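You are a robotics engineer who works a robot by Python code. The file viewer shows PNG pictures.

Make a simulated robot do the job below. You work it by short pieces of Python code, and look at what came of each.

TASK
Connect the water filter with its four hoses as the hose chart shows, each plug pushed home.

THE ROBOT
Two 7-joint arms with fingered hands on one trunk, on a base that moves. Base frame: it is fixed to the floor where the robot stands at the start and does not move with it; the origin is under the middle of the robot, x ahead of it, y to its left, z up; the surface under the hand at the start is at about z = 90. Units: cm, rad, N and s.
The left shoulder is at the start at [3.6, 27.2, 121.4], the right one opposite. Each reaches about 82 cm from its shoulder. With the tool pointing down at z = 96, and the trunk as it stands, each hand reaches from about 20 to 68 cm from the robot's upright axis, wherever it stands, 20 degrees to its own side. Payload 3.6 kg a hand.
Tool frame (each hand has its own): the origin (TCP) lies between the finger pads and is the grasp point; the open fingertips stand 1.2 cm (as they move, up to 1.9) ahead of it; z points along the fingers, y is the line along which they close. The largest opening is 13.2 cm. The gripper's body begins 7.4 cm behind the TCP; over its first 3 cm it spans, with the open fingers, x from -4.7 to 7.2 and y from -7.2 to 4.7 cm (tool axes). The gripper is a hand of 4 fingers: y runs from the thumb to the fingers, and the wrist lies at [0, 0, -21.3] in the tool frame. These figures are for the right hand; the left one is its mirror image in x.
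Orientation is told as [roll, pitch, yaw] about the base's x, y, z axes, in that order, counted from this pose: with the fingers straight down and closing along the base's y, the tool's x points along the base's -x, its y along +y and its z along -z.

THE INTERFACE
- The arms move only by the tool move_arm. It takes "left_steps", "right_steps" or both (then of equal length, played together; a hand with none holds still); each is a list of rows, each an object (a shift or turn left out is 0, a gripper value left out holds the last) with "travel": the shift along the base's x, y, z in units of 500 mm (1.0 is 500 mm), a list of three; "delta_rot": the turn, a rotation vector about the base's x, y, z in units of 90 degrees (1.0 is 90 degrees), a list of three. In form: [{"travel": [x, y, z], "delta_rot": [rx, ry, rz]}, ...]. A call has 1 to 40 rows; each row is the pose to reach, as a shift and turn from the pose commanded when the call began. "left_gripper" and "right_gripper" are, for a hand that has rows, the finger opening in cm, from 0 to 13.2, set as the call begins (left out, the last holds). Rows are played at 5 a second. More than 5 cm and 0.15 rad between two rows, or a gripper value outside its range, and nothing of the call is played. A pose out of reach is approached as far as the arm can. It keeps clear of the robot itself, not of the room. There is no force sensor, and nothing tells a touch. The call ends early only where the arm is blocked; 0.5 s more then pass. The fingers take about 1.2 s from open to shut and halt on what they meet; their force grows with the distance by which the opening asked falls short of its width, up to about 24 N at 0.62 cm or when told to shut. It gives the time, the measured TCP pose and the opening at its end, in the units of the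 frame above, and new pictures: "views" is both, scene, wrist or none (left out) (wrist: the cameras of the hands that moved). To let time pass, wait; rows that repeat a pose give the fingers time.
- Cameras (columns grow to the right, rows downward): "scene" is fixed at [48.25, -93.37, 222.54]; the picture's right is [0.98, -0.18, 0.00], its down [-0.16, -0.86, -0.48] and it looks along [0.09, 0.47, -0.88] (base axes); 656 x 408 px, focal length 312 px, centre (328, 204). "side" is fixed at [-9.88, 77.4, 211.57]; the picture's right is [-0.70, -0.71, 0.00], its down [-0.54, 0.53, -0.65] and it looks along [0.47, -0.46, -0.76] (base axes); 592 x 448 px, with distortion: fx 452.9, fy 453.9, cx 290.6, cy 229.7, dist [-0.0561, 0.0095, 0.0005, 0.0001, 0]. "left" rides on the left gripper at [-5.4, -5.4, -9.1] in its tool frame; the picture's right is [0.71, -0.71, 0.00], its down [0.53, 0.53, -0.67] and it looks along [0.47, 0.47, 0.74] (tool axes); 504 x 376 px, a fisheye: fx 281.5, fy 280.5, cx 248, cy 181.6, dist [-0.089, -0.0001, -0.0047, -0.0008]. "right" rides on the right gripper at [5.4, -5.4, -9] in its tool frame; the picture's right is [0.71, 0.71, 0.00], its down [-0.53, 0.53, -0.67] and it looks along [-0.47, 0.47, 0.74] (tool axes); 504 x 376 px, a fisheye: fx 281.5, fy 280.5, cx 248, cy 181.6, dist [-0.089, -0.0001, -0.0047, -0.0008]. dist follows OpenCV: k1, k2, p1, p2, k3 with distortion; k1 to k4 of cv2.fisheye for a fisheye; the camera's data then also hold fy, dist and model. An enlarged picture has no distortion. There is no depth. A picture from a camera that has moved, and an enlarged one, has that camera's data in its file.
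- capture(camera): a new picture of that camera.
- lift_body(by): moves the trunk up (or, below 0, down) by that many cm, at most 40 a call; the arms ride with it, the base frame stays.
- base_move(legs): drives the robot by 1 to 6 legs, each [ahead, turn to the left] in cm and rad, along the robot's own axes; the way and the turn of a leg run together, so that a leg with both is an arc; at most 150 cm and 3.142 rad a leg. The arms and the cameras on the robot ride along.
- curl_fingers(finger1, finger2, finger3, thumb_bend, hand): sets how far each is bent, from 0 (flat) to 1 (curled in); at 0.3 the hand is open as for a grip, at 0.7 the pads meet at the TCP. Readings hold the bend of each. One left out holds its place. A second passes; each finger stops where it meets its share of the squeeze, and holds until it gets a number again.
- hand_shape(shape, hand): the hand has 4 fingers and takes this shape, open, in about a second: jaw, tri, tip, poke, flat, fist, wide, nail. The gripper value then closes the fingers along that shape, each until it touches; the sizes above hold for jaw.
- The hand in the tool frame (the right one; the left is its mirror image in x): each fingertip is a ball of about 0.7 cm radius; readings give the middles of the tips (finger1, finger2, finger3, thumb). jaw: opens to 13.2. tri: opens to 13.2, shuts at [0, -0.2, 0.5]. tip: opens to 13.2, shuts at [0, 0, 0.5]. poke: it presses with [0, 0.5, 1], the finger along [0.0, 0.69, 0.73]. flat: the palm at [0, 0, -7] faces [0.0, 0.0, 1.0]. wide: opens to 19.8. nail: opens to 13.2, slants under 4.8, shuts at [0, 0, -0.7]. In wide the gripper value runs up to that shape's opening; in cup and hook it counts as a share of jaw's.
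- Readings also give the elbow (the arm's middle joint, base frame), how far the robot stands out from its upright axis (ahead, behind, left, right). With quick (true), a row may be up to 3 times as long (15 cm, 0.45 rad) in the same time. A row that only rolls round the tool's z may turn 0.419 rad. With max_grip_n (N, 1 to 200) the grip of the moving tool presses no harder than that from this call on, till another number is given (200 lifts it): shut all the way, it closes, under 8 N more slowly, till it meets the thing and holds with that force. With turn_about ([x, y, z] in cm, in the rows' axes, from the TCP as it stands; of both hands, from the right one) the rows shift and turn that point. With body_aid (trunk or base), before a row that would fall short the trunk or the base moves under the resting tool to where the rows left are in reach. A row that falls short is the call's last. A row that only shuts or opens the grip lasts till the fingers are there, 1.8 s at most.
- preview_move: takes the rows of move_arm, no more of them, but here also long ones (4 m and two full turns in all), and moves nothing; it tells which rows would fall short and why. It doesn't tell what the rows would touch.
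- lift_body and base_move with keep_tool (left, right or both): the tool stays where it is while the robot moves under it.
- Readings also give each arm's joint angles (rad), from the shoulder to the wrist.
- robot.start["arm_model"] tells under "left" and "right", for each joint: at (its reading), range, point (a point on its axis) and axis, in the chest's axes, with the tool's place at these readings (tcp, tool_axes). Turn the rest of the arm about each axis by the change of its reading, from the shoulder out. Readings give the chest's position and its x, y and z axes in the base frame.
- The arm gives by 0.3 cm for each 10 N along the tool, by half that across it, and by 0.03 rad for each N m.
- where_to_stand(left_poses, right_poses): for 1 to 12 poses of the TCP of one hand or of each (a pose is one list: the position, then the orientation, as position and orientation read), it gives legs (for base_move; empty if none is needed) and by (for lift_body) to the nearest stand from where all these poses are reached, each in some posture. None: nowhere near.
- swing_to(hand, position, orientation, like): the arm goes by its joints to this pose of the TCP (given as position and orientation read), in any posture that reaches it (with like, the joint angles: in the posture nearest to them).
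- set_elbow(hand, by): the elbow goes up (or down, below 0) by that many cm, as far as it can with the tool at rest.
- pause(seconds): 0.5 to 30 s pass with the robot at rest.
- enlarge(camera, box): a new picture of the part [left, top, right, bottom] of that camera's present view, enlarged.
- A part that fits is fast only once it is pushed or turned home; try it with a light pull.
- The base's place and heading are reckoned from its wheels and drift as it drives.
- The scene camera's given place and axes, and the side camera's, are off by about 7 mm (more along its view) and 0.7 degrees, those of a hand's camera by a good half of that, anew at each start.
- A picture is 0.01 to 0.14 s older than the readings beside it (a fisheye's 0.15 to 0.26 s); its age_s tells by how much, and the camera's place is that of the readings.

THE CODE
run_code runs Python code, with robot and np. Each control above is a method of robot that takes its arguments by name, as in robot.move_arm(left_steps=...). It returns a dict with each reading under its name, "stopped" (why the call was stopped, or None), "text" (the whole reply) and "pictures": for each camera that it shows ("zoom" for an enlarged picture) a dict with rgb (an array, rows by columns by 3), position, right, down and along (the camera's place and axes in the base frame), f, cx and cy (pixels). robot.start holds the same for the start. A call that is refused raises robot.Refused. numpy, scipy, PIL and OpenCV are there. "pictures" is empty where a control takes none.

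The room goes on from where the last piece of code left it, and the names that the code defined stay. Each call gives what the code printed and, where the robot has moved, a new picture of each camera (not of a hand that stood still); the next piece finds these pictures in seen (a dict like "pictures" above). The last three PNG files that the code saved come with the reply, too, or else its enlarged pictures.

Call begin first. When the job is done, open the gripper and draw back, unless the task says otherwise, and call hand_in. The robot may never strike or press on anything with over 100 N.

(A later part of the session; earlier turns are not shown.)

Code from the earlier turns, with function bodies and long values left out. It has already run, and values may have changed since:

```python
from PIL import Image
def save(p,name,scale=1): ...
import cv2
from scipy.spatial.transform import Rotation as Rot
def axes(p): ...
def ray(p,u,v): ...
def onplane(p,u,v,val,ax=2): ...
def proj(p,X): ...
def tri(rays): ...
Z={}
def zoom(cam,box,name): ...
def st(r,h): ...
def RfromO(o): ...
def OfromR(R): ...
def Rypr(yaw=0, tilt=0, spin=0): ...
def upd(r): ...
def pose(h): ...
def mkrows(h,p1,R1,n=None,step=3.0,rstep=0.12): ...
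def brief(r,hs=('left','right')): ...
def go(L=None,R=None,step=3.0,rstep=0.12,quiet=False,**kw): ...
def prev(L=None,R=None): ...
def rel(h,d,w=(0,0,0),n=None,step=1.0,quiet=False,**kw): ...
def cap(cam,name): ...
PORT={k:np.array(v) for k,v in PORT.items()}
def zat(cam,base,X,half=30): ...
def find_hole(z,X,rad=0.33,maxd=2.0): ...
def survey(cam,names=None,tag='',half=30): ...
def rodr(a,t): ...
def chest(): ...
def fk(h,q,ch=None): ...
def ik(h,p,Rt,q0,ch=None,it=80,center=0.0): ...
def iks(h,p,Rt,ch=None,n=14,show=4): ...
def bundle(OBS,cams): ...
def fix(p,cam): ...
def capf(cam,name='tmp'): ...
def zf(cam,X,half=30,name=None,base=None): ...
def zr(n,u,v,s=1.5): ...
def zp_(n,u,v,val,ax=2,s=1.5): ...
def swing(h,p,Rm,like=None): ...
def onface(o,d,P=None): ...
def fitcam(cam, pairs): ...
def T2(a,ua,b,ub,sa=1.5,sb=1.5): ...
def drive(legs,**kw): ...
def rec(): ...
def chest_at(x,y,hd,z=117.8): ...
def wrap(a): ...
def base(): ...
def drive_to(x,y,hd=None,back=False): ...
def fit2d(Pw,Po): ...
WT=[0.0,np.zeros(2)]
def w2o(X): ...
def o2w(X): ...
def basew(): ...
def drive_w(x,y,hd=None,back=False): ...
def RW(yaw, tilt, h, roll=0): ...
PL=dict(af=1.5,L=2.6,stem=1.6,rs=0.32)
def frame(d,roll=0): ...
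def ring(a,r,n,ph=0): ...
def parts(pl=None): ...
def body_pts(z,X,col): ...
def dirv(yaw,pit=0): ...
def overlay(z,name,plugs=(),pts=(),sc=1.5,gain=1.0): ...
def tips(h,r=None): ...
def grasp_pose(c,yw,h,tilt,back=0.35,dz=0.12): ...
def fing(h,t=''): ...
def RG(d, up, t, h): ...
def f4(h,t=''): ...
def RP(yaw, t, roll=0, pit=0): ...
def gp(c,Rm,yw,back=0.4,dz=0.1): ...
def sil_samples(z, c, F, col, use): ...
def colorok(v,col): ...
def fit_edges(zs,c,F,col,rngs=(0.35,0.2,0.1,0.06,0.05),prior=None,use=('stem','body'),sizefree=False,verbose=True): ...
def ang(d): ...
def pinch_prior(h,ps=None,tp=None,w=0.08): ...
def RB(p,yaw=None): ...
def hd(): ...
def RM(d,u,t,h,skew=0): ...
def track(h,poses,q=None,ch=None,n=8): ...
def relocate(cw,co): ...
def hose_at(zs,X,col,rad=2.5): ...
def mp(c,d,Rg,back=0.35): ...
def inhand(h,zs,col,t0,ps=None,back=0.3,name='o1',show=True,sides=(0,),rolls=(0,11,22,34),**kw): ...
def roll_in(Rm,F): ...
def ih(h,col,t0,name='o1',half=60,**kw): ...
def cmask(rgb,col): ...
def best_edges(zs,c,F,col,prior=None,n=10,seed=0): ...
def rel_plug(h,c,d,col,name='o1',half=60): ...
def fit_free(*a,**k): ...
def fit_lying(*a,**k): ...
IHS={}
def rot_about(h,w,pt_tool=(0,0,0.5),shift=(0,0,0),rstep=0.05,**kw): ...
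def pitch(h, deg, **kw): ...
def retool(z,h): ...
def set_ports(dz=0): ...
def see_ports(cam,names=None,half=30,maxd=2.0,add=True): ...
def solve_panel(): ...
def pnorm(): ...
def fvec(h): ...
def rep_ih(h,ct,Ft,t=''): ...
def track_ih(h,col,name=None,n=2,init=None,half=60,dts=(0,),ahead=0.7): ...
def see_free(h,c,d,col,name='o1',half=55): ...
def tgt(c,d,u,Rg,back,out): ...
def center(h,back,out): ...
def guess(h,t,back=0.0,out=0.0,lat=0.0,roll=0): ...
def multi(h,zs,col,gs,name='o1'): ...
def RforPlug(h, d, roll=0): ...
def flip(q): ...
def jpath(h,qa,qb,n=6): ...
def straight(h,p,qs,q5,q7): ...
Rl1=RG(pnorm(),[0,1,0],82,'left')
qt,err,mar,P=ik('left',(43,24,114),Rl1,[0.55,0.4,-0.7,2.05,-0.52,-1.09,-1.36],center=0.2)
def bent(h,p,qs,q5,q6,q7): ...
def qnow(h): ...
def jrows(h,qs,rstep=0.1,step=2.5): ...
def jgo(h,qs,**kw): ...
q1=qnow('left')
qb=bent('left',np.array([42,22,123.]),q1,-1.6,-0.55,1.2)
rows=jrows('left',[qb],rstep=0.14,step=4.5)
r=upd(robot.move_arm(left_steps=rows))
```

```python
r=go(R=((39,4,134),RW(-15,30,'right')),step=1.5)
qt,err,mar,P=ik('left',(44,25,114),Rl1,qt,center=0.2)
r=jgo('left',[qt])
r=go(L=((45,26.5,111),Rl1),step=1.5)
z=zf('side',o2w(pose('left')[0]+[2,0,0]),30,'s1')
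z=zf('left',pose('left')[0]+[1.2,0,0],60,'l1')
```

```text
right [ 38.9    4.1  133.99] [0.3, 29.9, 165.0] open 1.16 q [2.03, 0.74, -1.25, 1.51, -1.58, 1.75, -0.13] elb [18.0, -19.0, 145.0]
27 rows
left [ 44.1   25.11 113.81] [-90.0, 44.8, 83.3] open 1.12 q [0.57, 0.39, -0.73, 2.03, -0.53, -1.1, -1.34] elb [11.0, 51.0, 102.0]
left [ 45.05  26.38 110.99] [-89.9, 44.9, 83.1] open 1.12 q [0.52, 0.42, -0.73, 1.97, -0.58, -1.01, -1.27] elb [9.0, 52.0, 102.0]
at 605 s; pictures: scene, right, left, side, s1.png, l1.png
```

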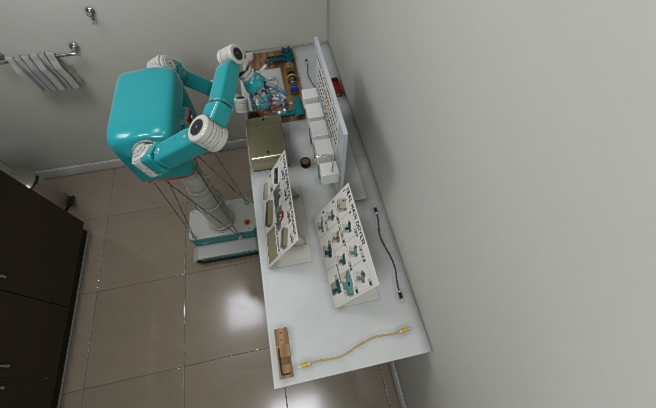

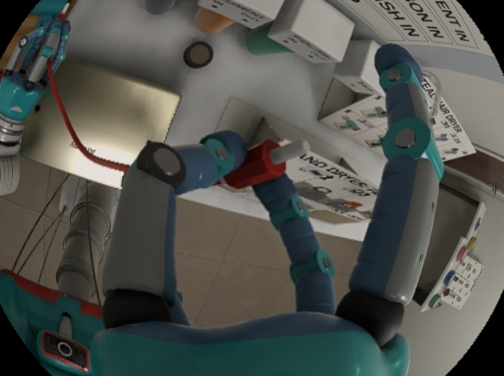

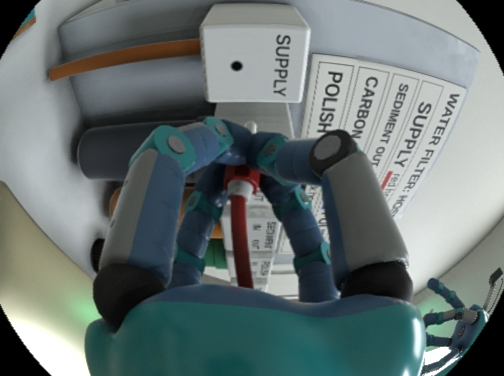

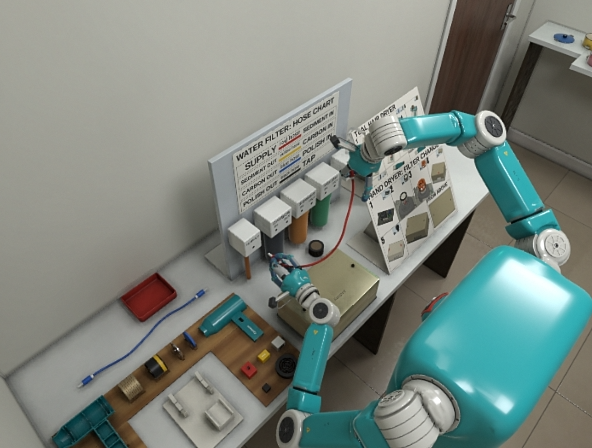

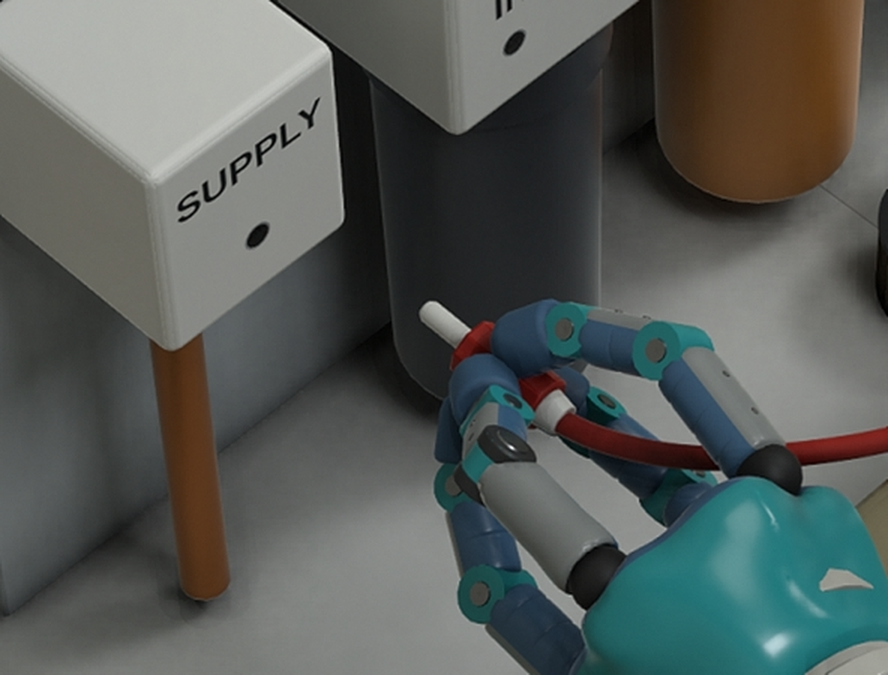

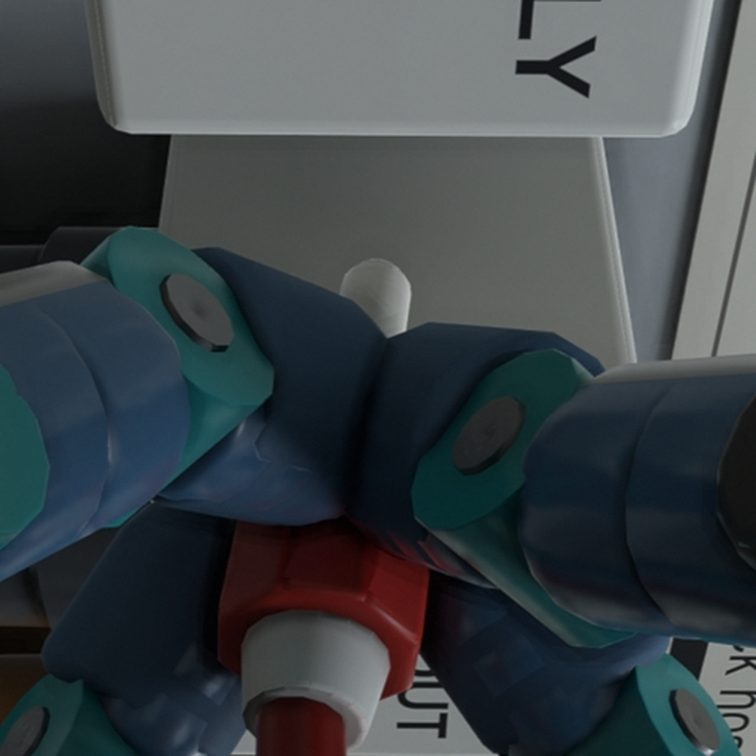

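```python
def toodo(z):
    q=dict(z); Rz=Rot.from_euler('z',WT[0]).as_matrix(); q['position']=w2o(z['position'])
    for k in ('right','down','along'): q[k]=Rz@np.array(z[k])
    return q
def pin(z,port,maxd=1.5,zh=None):
    zh=zh or z; X=PORT[port]; b=find_hole(zh,X,maxd=maxd)
    if b is None: print('hole not found'); return z,None
    o,d=ray(zh,b[1][0]+.5,b[1][1]+.5); e=X-o; e=e-d*(e@d); q=dict(z); q['position']=np.array(z['position'])+e; return q,e
zs=toodo(Z['s1']); zs,e=pin(zs,'SU'); print('side shift',e); Z['s1o']=zs
zh=retool(zf('left',PORT['SU'],30),'left'); zl,e=pin(retool(Z['l1'],'left'),'SU',zh=zh); print('left shift',e); Z['l1o']=zl
tip=tri([zr('s1o',428,309),zr('l1o',376,283)]); rear=tri([zr('s1o',563,420),zr('l1o',303,725)]); print(tip,rear)
d=tip[0]-rear[0]; print(np.linalg.norm(d),ang(d/np.linalg.norm(d))); d/=np.linalg.norm(d)
c,F,inl=best_edges([zs,zl],tip[0]-2.85*d,frame(d),'red',n=4); print(c,ang(F[:,0]),inl)
overlay(zs,'o1',[(c,F)],gain=1.3); overlay(zl,'o2',[(c,F)],gain=1.5)
p,Rm=pose('left'); rep_ih('left',Rm.T@(c-p),Rm.T@F)
```

```text
side shift [ 0. -0.  0.]
left shift [ 0.05  0.12 -0.05]
(array([ 48.39,  26.  , 110.89]), [0.04526053937314765, 0.04526053937313765]) (array([ 43.75,  25.69, 110.37]), [0.0483044796871721, 0.04830447968717005])
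4.6788320349658585 [3.84 6.41]
[ 45.55  25.81 110.59] [3.49 6.03] 92
left  tilt 79.6 side 6.1 | back -0.07 out 0.50 lat -0.40 | roll 43 tip [-0.08  0.05  3.41]
at 605 s; pictures: o1.png, o2.png
```

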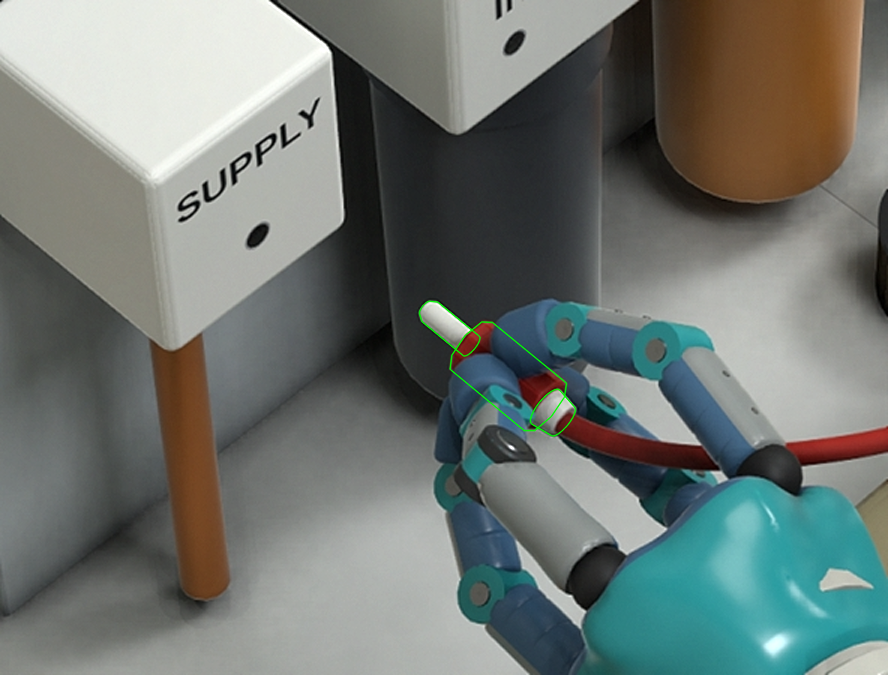

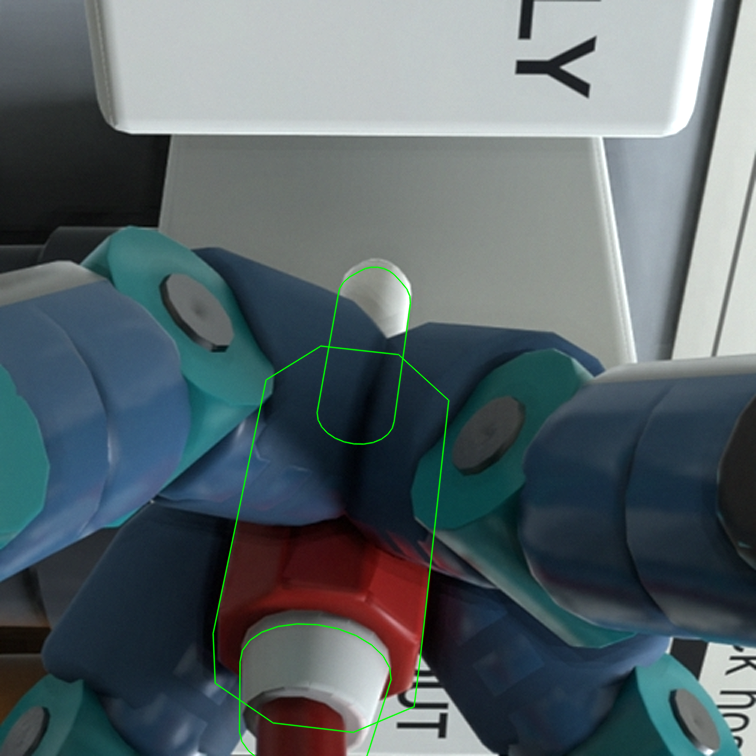

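```python
TIPL=PL['L']/2+PL['stem']; print(TIPL)
def minrot(a,b):
    v=np.cross(a,b); s=np.linalg.norm(v)
    return np.eye(3) if s<1e-9 else Rot.from_rotvec(v/s*np.arctan2(s,a@b)).as_matrix()
def setih(h,tip,d):
    p,Rm=pose(h); d=np.array(d)/np.linalg.norm(d); IHS[h]=(Rm.T@(tip-TIPL*d-p),Rm.T@frame(d)); rep_ih(h,*IHS[h])
def place(h,port,gap,step=0.8,off=(0,0,0),**kw):
    p,Rm=pose(h); ct,Ft=IHS[h]; n=pnorm(); Rn=minrot(Rm@Ft[:,0],n)@Rm
    pn=PORT[port]+off-gap*n-Rn@(ct+TIPL*Ft[:,0]); return go(**{h[0].upper():(pn,Rn)},step=step,rstep=0.04,**kw)
def look2(h,port,half=(16,45)):
    X=PORT[port]-1.5*pnorm()
    zs,e=pin(toodo(zf('side',o2w(X),half[0])),port); Z['sd']=zs; save(zs,'sd.png',1.5); print('side',e)
    p,Rm=pose(h); ct,Ft=IHS[h]
    zl=retool(zf(h,(p+Rm@ct+PORT[port])/2-0.6*pnorm(),half[1]),h); zl,e=pin(zl,port); Z['ow']=zl; save(zl,'ow.png',1.5); print('own',e)
    return zs,zl
setih('left',tip[0],d)
place('left','SU',0.6)
zs,zl=look2('left','SU',(16,65))
p,Rm=pose('left'); ct,Ft=IHS['left']
overlay(zs,'o1',[(p+Rm@ct,Rm@Ft)],gain=1.3); overlay(zl,'o2',[(p+Rm@ct,Rm@Ft)],gain=1.5)
```

```text
2.91
left  tilt 79.2 side 6.5 | back -0.12 out 0.51 lat -0.42 | roll 45 tip [-0.08  0.04  3.36]
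left [ 49.84  27.53 110.5 ] [-81.0, 45.6, 87.4] open 1.12 q [0.64, 0.47, -0.68, 1.84, -0.32, -0.95, -1.31] elb [12.0, 53.0, 105.0]
side [ 0.01 -0.01  0.01]
own [0.   0.   0.01]
at 607 s; pictures: scene, left, side, ow.png, o1.png, o2.png
```

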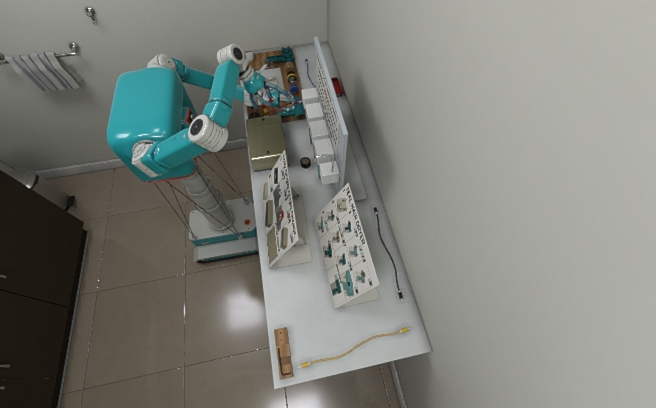

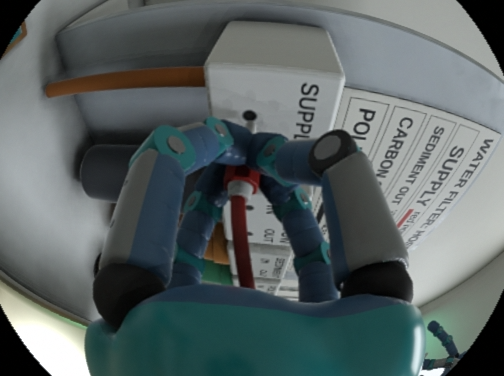

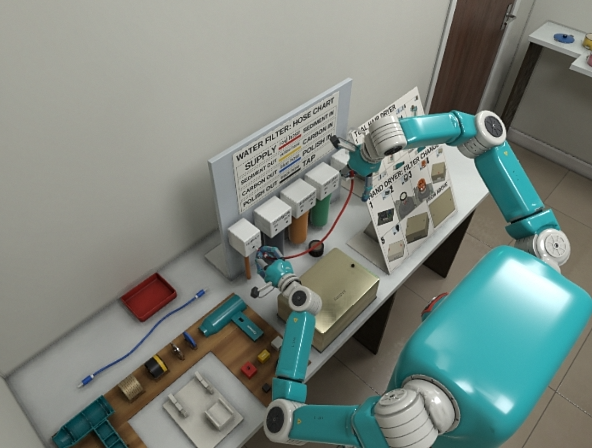

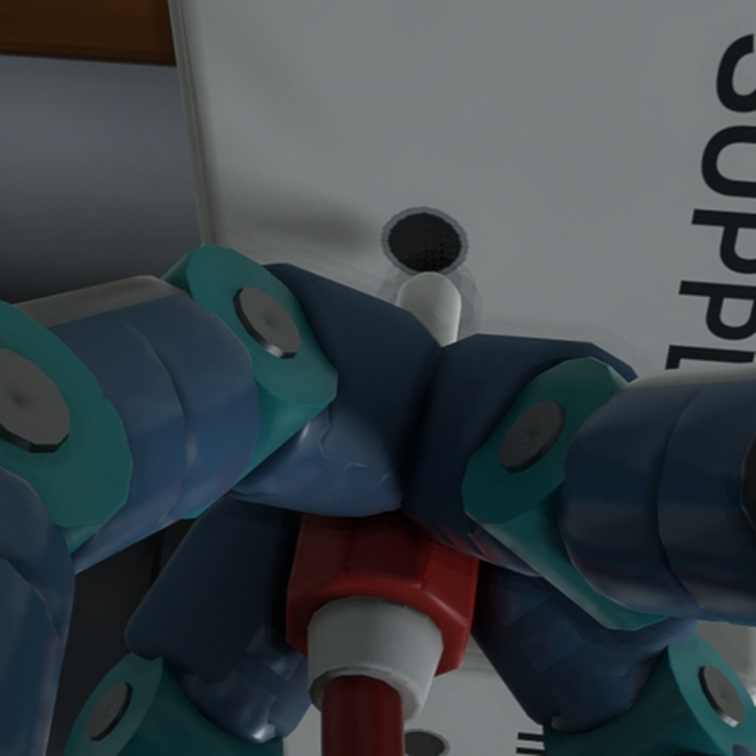

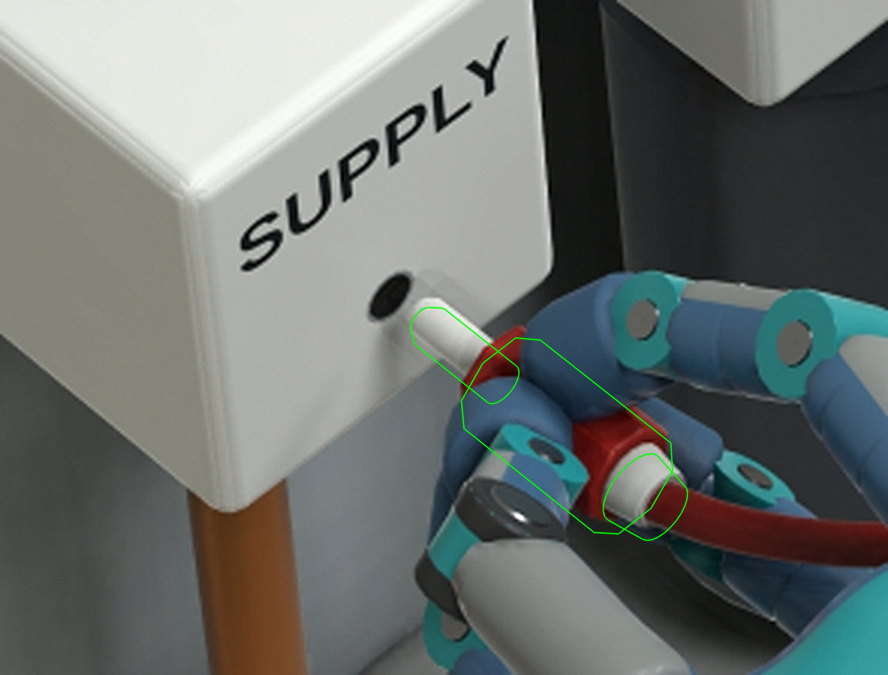

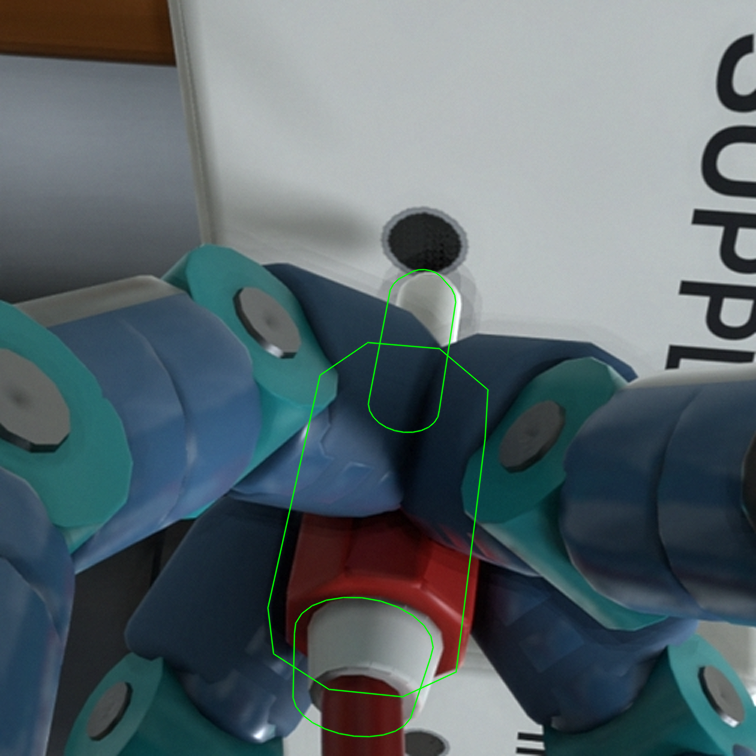

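```python
tip=tri([zr('sd',426,312),zr('ow',430,294)]); rear=tri([zr('sd',661,495),zr('ow',363,703)]); print(tip,rear)
d=tip[0]-rear[0]; print(np.linalg.norm(d),ang(d/np.linalg.norm(d))); d/=np.linalg.norm(d)
c,F,inl=best_edges([zs,zl],tip[0]-2.85*d,frame(d),'red',n=4); print(c,ang(F[:,0]),inl)
def offs(X,port):
    n=pnorm(); e=X-PORT[port]; return np.array([e@n,e@np.cross([0,0,1.],n),e[2]])
print('manual',offs(tip[0],'SU'),'edge',offs(c+TIPL*F[:,0],'SU'), ang(pnorm()))
overlay(zs,'o1',[(c,F)],gain=1.3); overlay(zl,'o2',[(c,F)],gain=1.5)
```

```text
(array([ 53.17,  26.92, 110.09]), [0.0017539452511307213, 0.0017539452511168415]) (array([ 48.5 ,  26.73, 110.1 ]), [0.03377903990375079, 0.033779039903743945])
4.671310495017313 [ 2.3 -0.1]
[ 50.35  26.88 110.11] [ 1.69 -0.6 ] 90
manual [-0.63 -0.09  0.12] edge [-0.54 -0.05  0.11] [1.37 0.  ]
at 607 s; pictures: o1.png, o2.png
```

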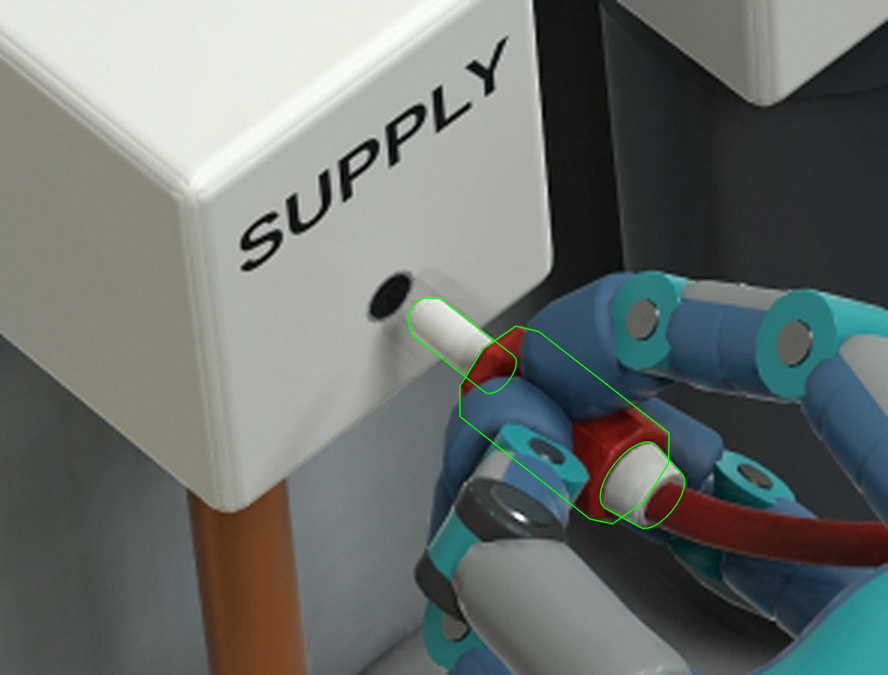

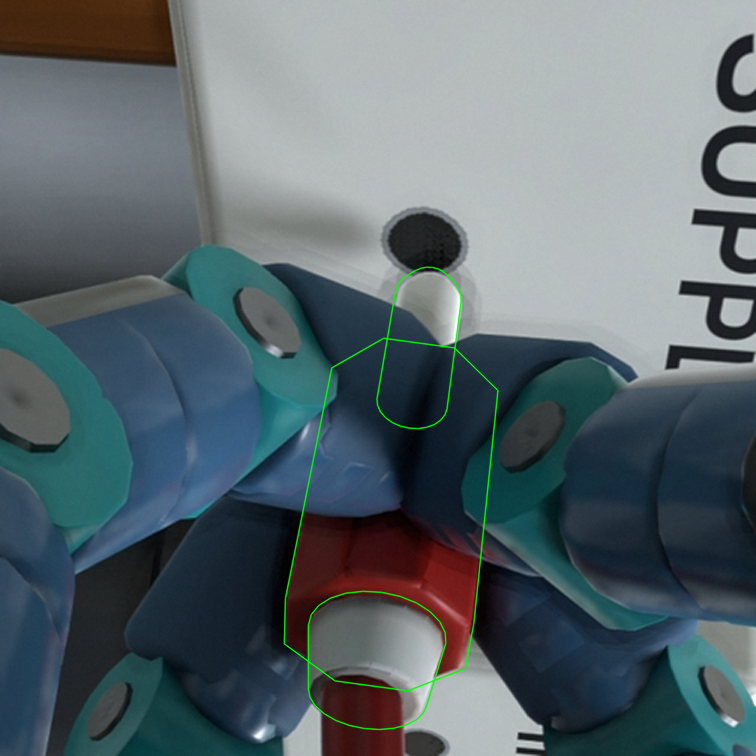

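```python
def pv(a,b,c): n=pnorm(); return a*n+b*np.cross([0,0,1.],n)+np.array([0,0,c])
p0=pose('left')[0].copy()
rel('left',pv(0.2,0.07,-0.115),step=0.2,quiet=True)
rel('left',pv(1.0,0,0),step=0.15)
print('moved',pose('left')[0]-p0); f4('left')
def shot(h,port,half=(14,55),names=('sd','ow')):
    X=PORT[port]-1.5*pnorm()
    zs=toodo(zf('side',o2w(X),half[0])); zl=retool(zf(h,X,half[1]),h); Z['sd']=zs; Z['ow']=zl
    a=cv2.resize(np.array(zs['rgb']).astype(np.uint8),None,fx=1.5,fy=1.5,interpolation=cv2.INTER_CUBIC); b=cv2.resize(np.clip(np.array(zl['rgb'])*1.4,0,255).astype(np.uint8),None,fx=1.5,fy=1.5,interpolation=cv2.INTER_CUBIC)
    Image.fromarray(a).save('sd.png'); Image.fromarray(b).save('ow.png'); return zs,zl
zs,zl=shot('left','SU')
```

```text
left [ 50.86  27.67 110.43] [-81.1, 45.7, 87.0] open 1.09 q [0.66, 0.47, -0.68, 1.79, -0.31, -0.92, -1.31] elb [13.0, 53.0, 105.0]
moved [ 1.02  0.14 -0.07]
 open 1.09 [0.71, 0.63, 0.68, 0.68] [[-0.84, 0.0, 0.3], [0.0, 1.84, 0.52], [1.14, 0.01, 0.31], [0.02, -0.39, 0.17]]
at 614 s; pictures: scene, left, side, sd.png, ow.png
```

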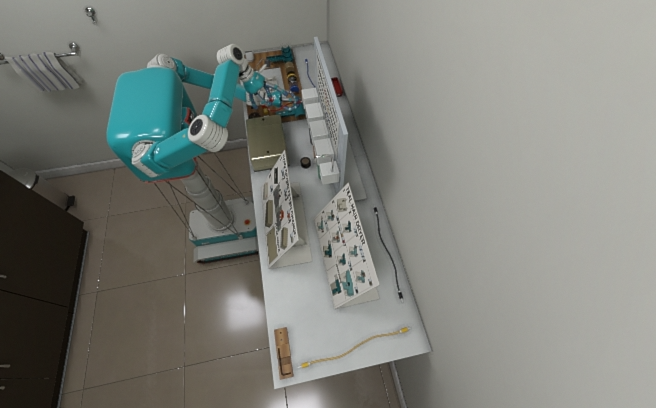

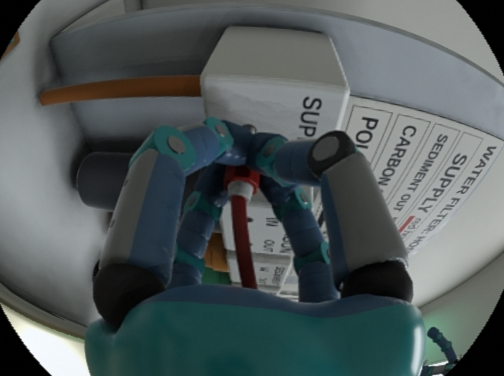

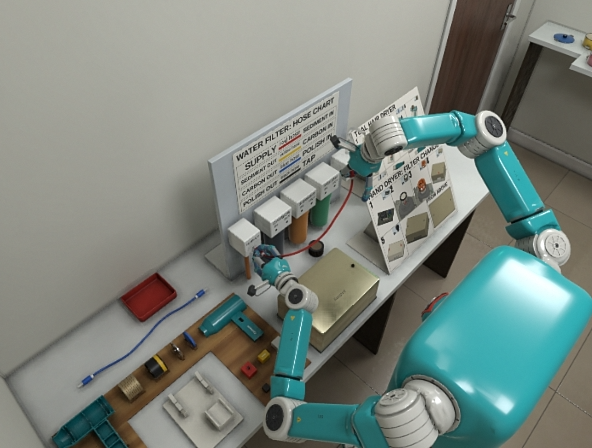

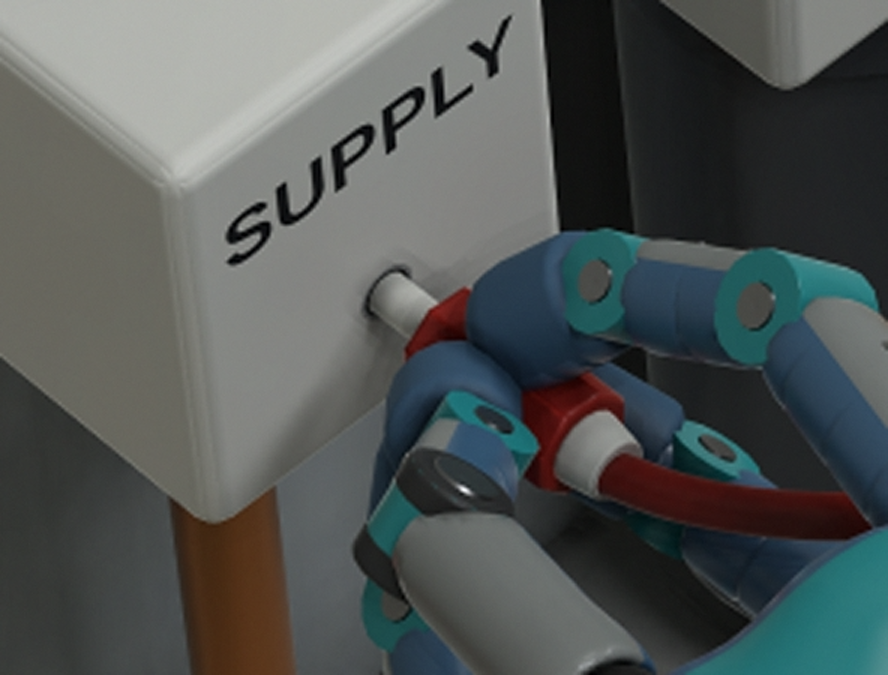

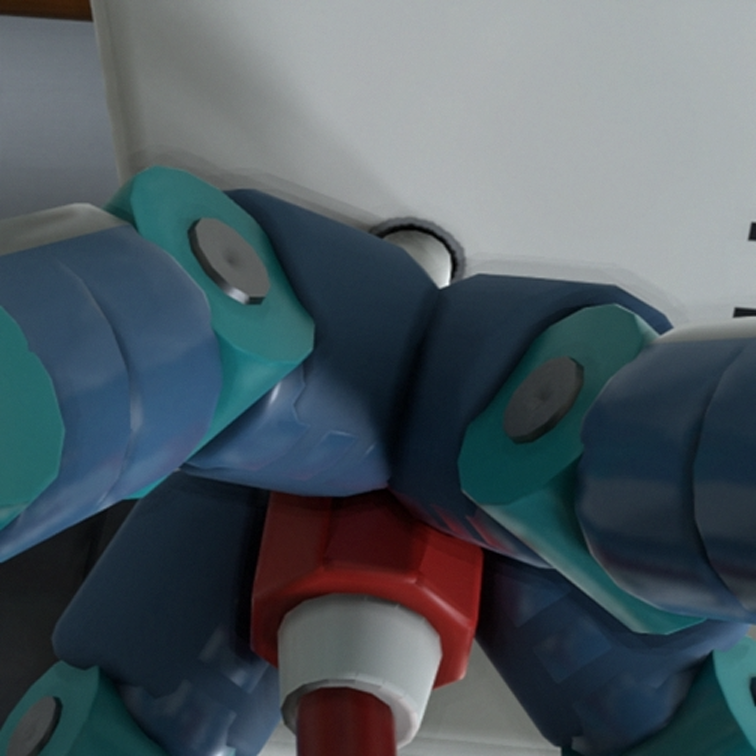

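```python
def depth(h,port,col,d0,zs=None,zl=None,name='o'):
    n=pnorm(); X=PORT[port]
    def prior(c,F):
        e=X-c; e=e-F[:,0]*(e@F[:,0]); return np.r_[e/0.01,np.cross(F[:,0],n)/0.01]
    ims=[z for z in (zs,zl) if z is not None]; best=None
    for dd in (-0.25,0,0.25):
        o=best_edges(ims,X+(d0+dd-TIPL)*n,frame(n),col,prior=prior,n=2)
        if best is None or o[2]>best[2]: best=o
    c,F,inl=best; dp=(c+TIPL*F[:,0]-X)@n; print('depth %.2f dir'%dp,ang(F[:,0]),'inl',inl)
    for i,z in enumerate(ims): overlay(z,name+str(i+1),[(c,F)],pts=[X],gain=1.3)
    return dp
depth('left','SU','red',0.45,zs)
rel('left',pv(0.6,0,0),step=0.1)
print('moved',pose('left')[0]-p0); f4('left')
zs,zl=shot('left','SU'); depth('left','SU','red',1.0,zs)
```

```text
depth 0.10 dir [ -4.11 -12.17] inl 47
left [ 51.33  27.66 110.42] [-81.0, 45.6, 87.1] open 1.09 q [0.67, 0.47, -0.68, 1.78, -0.31, -0.91, -1.3] elb [13.0, 53.0, 105.0]
moved [ 1.49  0.13 -0.08]
 open 1.09 [0.71, 0.63, 0.68, 0.68] [[-0.84, 0.0, 0.3], [0.0, 1.84, 0.52], [1.14, 0.01, 0.31], [0.02, -0.39, 0.17]]
depth 0.87 dir [-0.6  -5.11] inl 36
at 619 s; pictures: scene, left, side, sd.png, ow.png, o1.png
```

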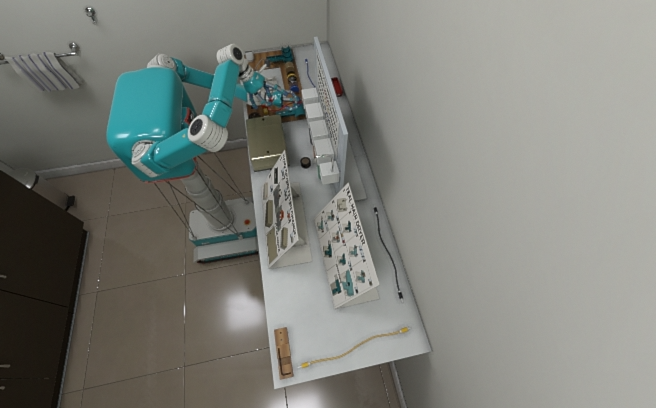

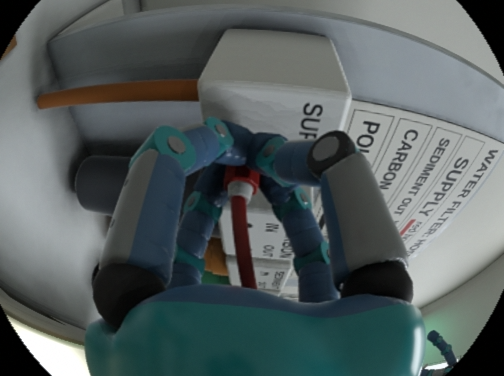

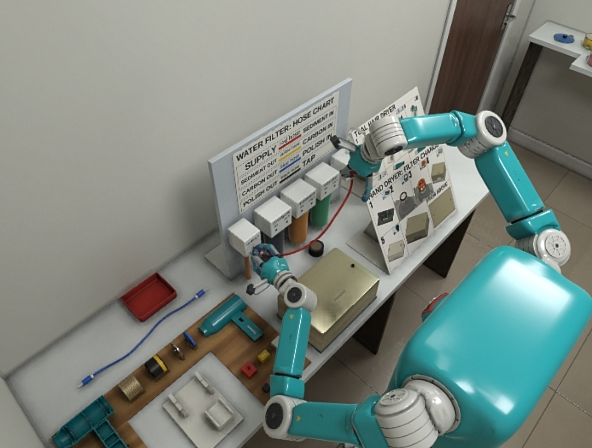

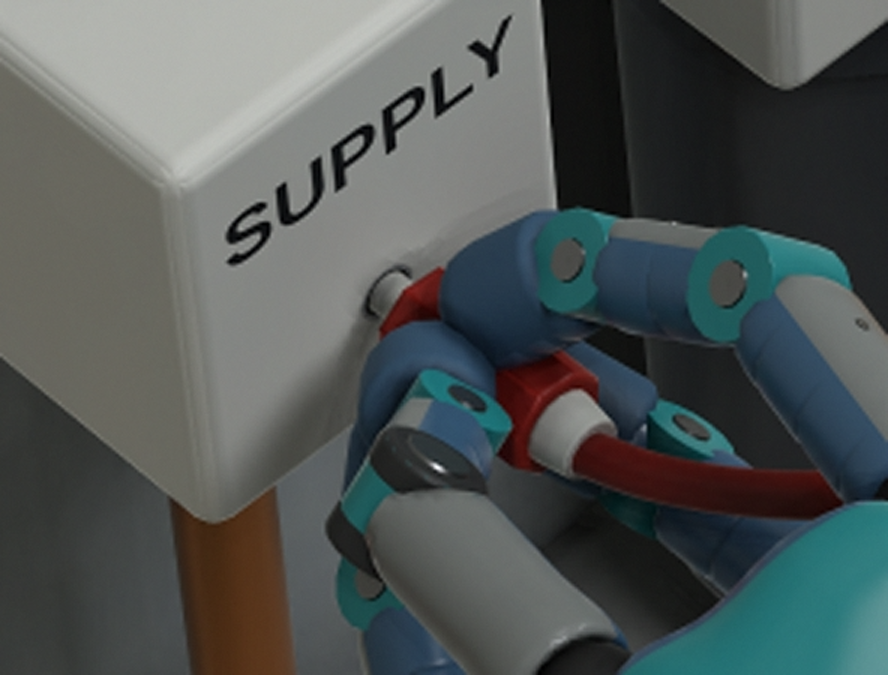

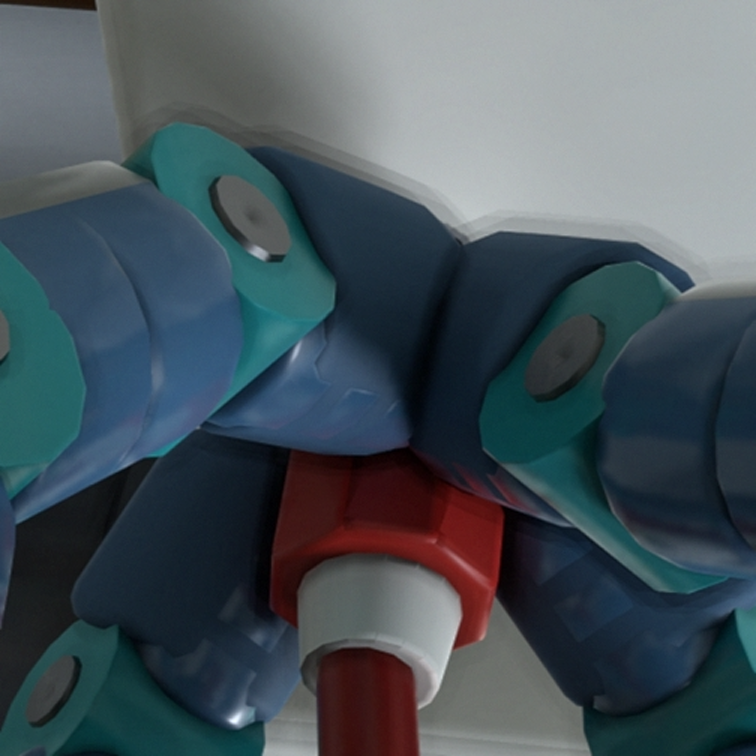

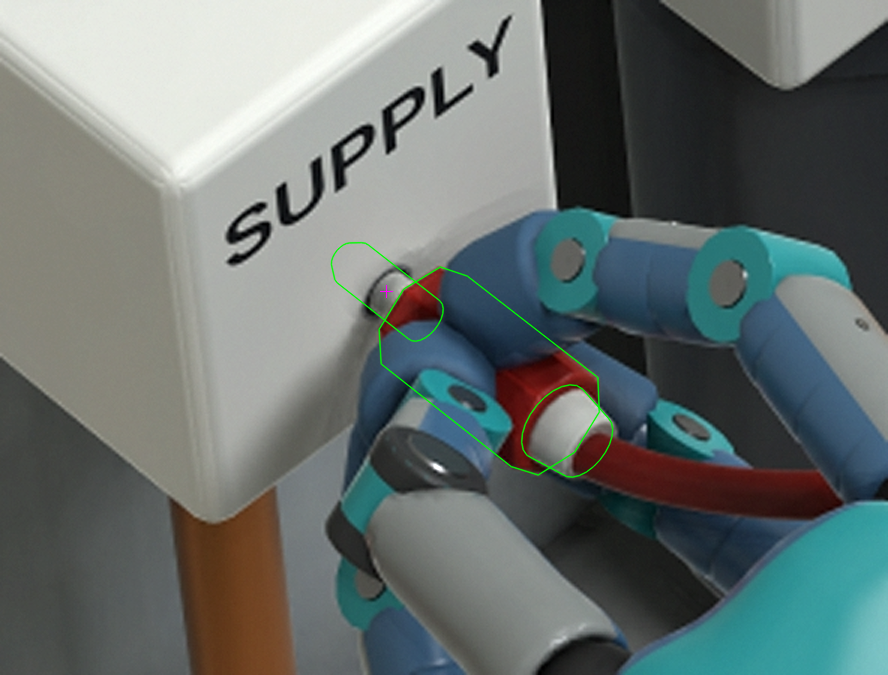

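```python
rel('left',pv(0.6,0,0),step=0.1)
print('moved',pose('left')[0]-p0); f4('left')
zs,zl=shot('left','SU')
def ovd(z,port,dp,name,roll=0): n=pnorm(); overlay(z,name,[(PORT[port]+(dp-TIPL)*n,frame(n,np.radians(roll)))],pts=[PORT[port]],gain=1.3)
ovd(zs,'SU',1.45,'o1')
```

```text
left [ 51.5   27.64 110.48] [-80.9, 45.8, 87.1] open 1.09 q [0.68, 0.47, -0.68, 1.76, -0.3, -0.9, -1.3] elb [13.0, 53.0, 105.0]
moved [ 1.66  0.11 -0.02]
 open 1.09 [0.71, 0.63, 0.68, 0.68] [[-0.84, 0.0, 0.3], [0.0, 1.84, 0.52], [1.14, 0.01, 0.31], [0.02, -0.39, 0.17]]
at 625 s; pictures: scene, side, sd.png, ow.png, o1.png
```

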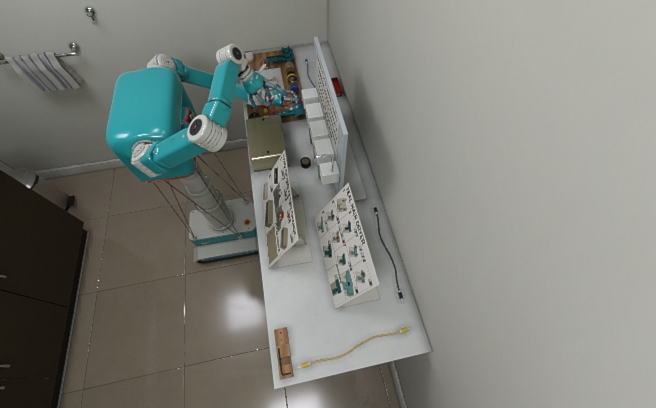

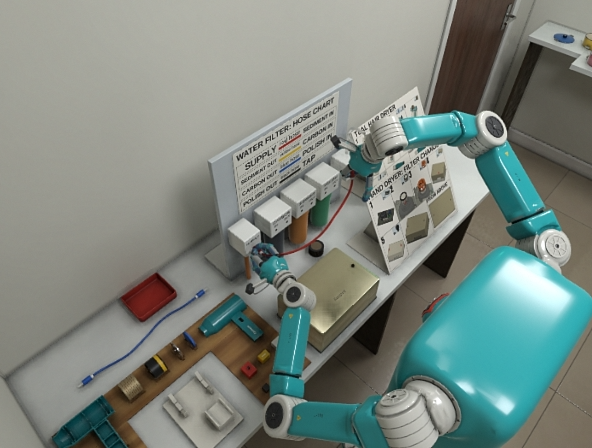

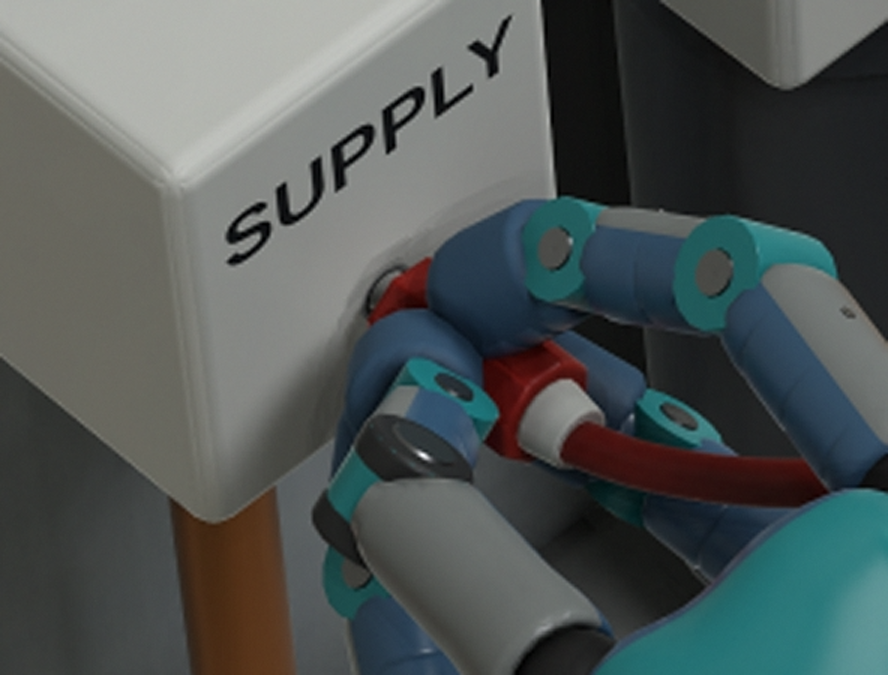

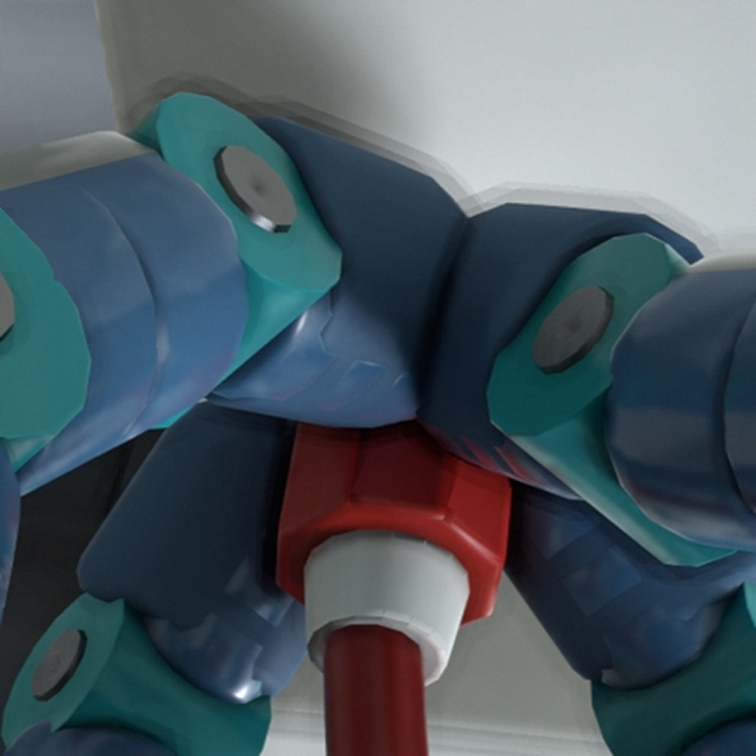

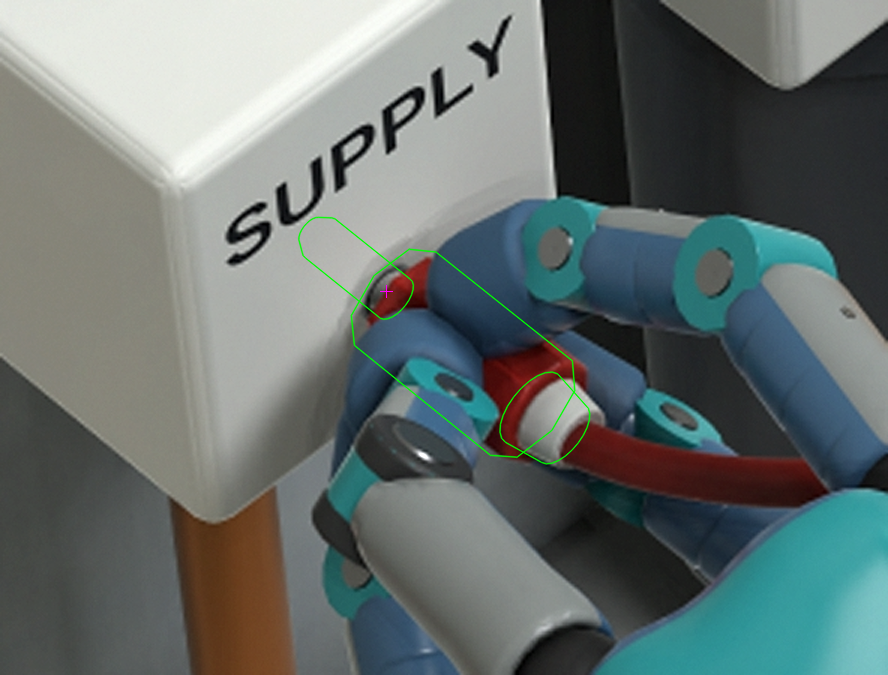

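```python
rel('left',pv(0.4,0,0),step=0.1)
print('moved',pose('left')[0]-p0); f4('left')
zs,zl=shot('left','SU')
ovd(zs,'SU',1.62,'o1')
```

```text
left [ 51.99  27.55 110.52] [-81.0, 45.8, 87.2] open 1.1 q [0.68, 0.46, -0.68, 1.74, -0.3, -0.89, -1.3] elb [13.0, 52.0, 106.0]
moved [2.15 0.02 0.02]
 open 1.1 [0.71, 0.63, 0.69, 0.68] [[-0.84, 0.0, 0.3], [0.0, 1.84, 0.52], [1.14, 0.01, 0.31], [0.02, -0.39, 0.17]]
at 630 s; pictures: scene, left, side, sd.png, ow.png, o1.png
```

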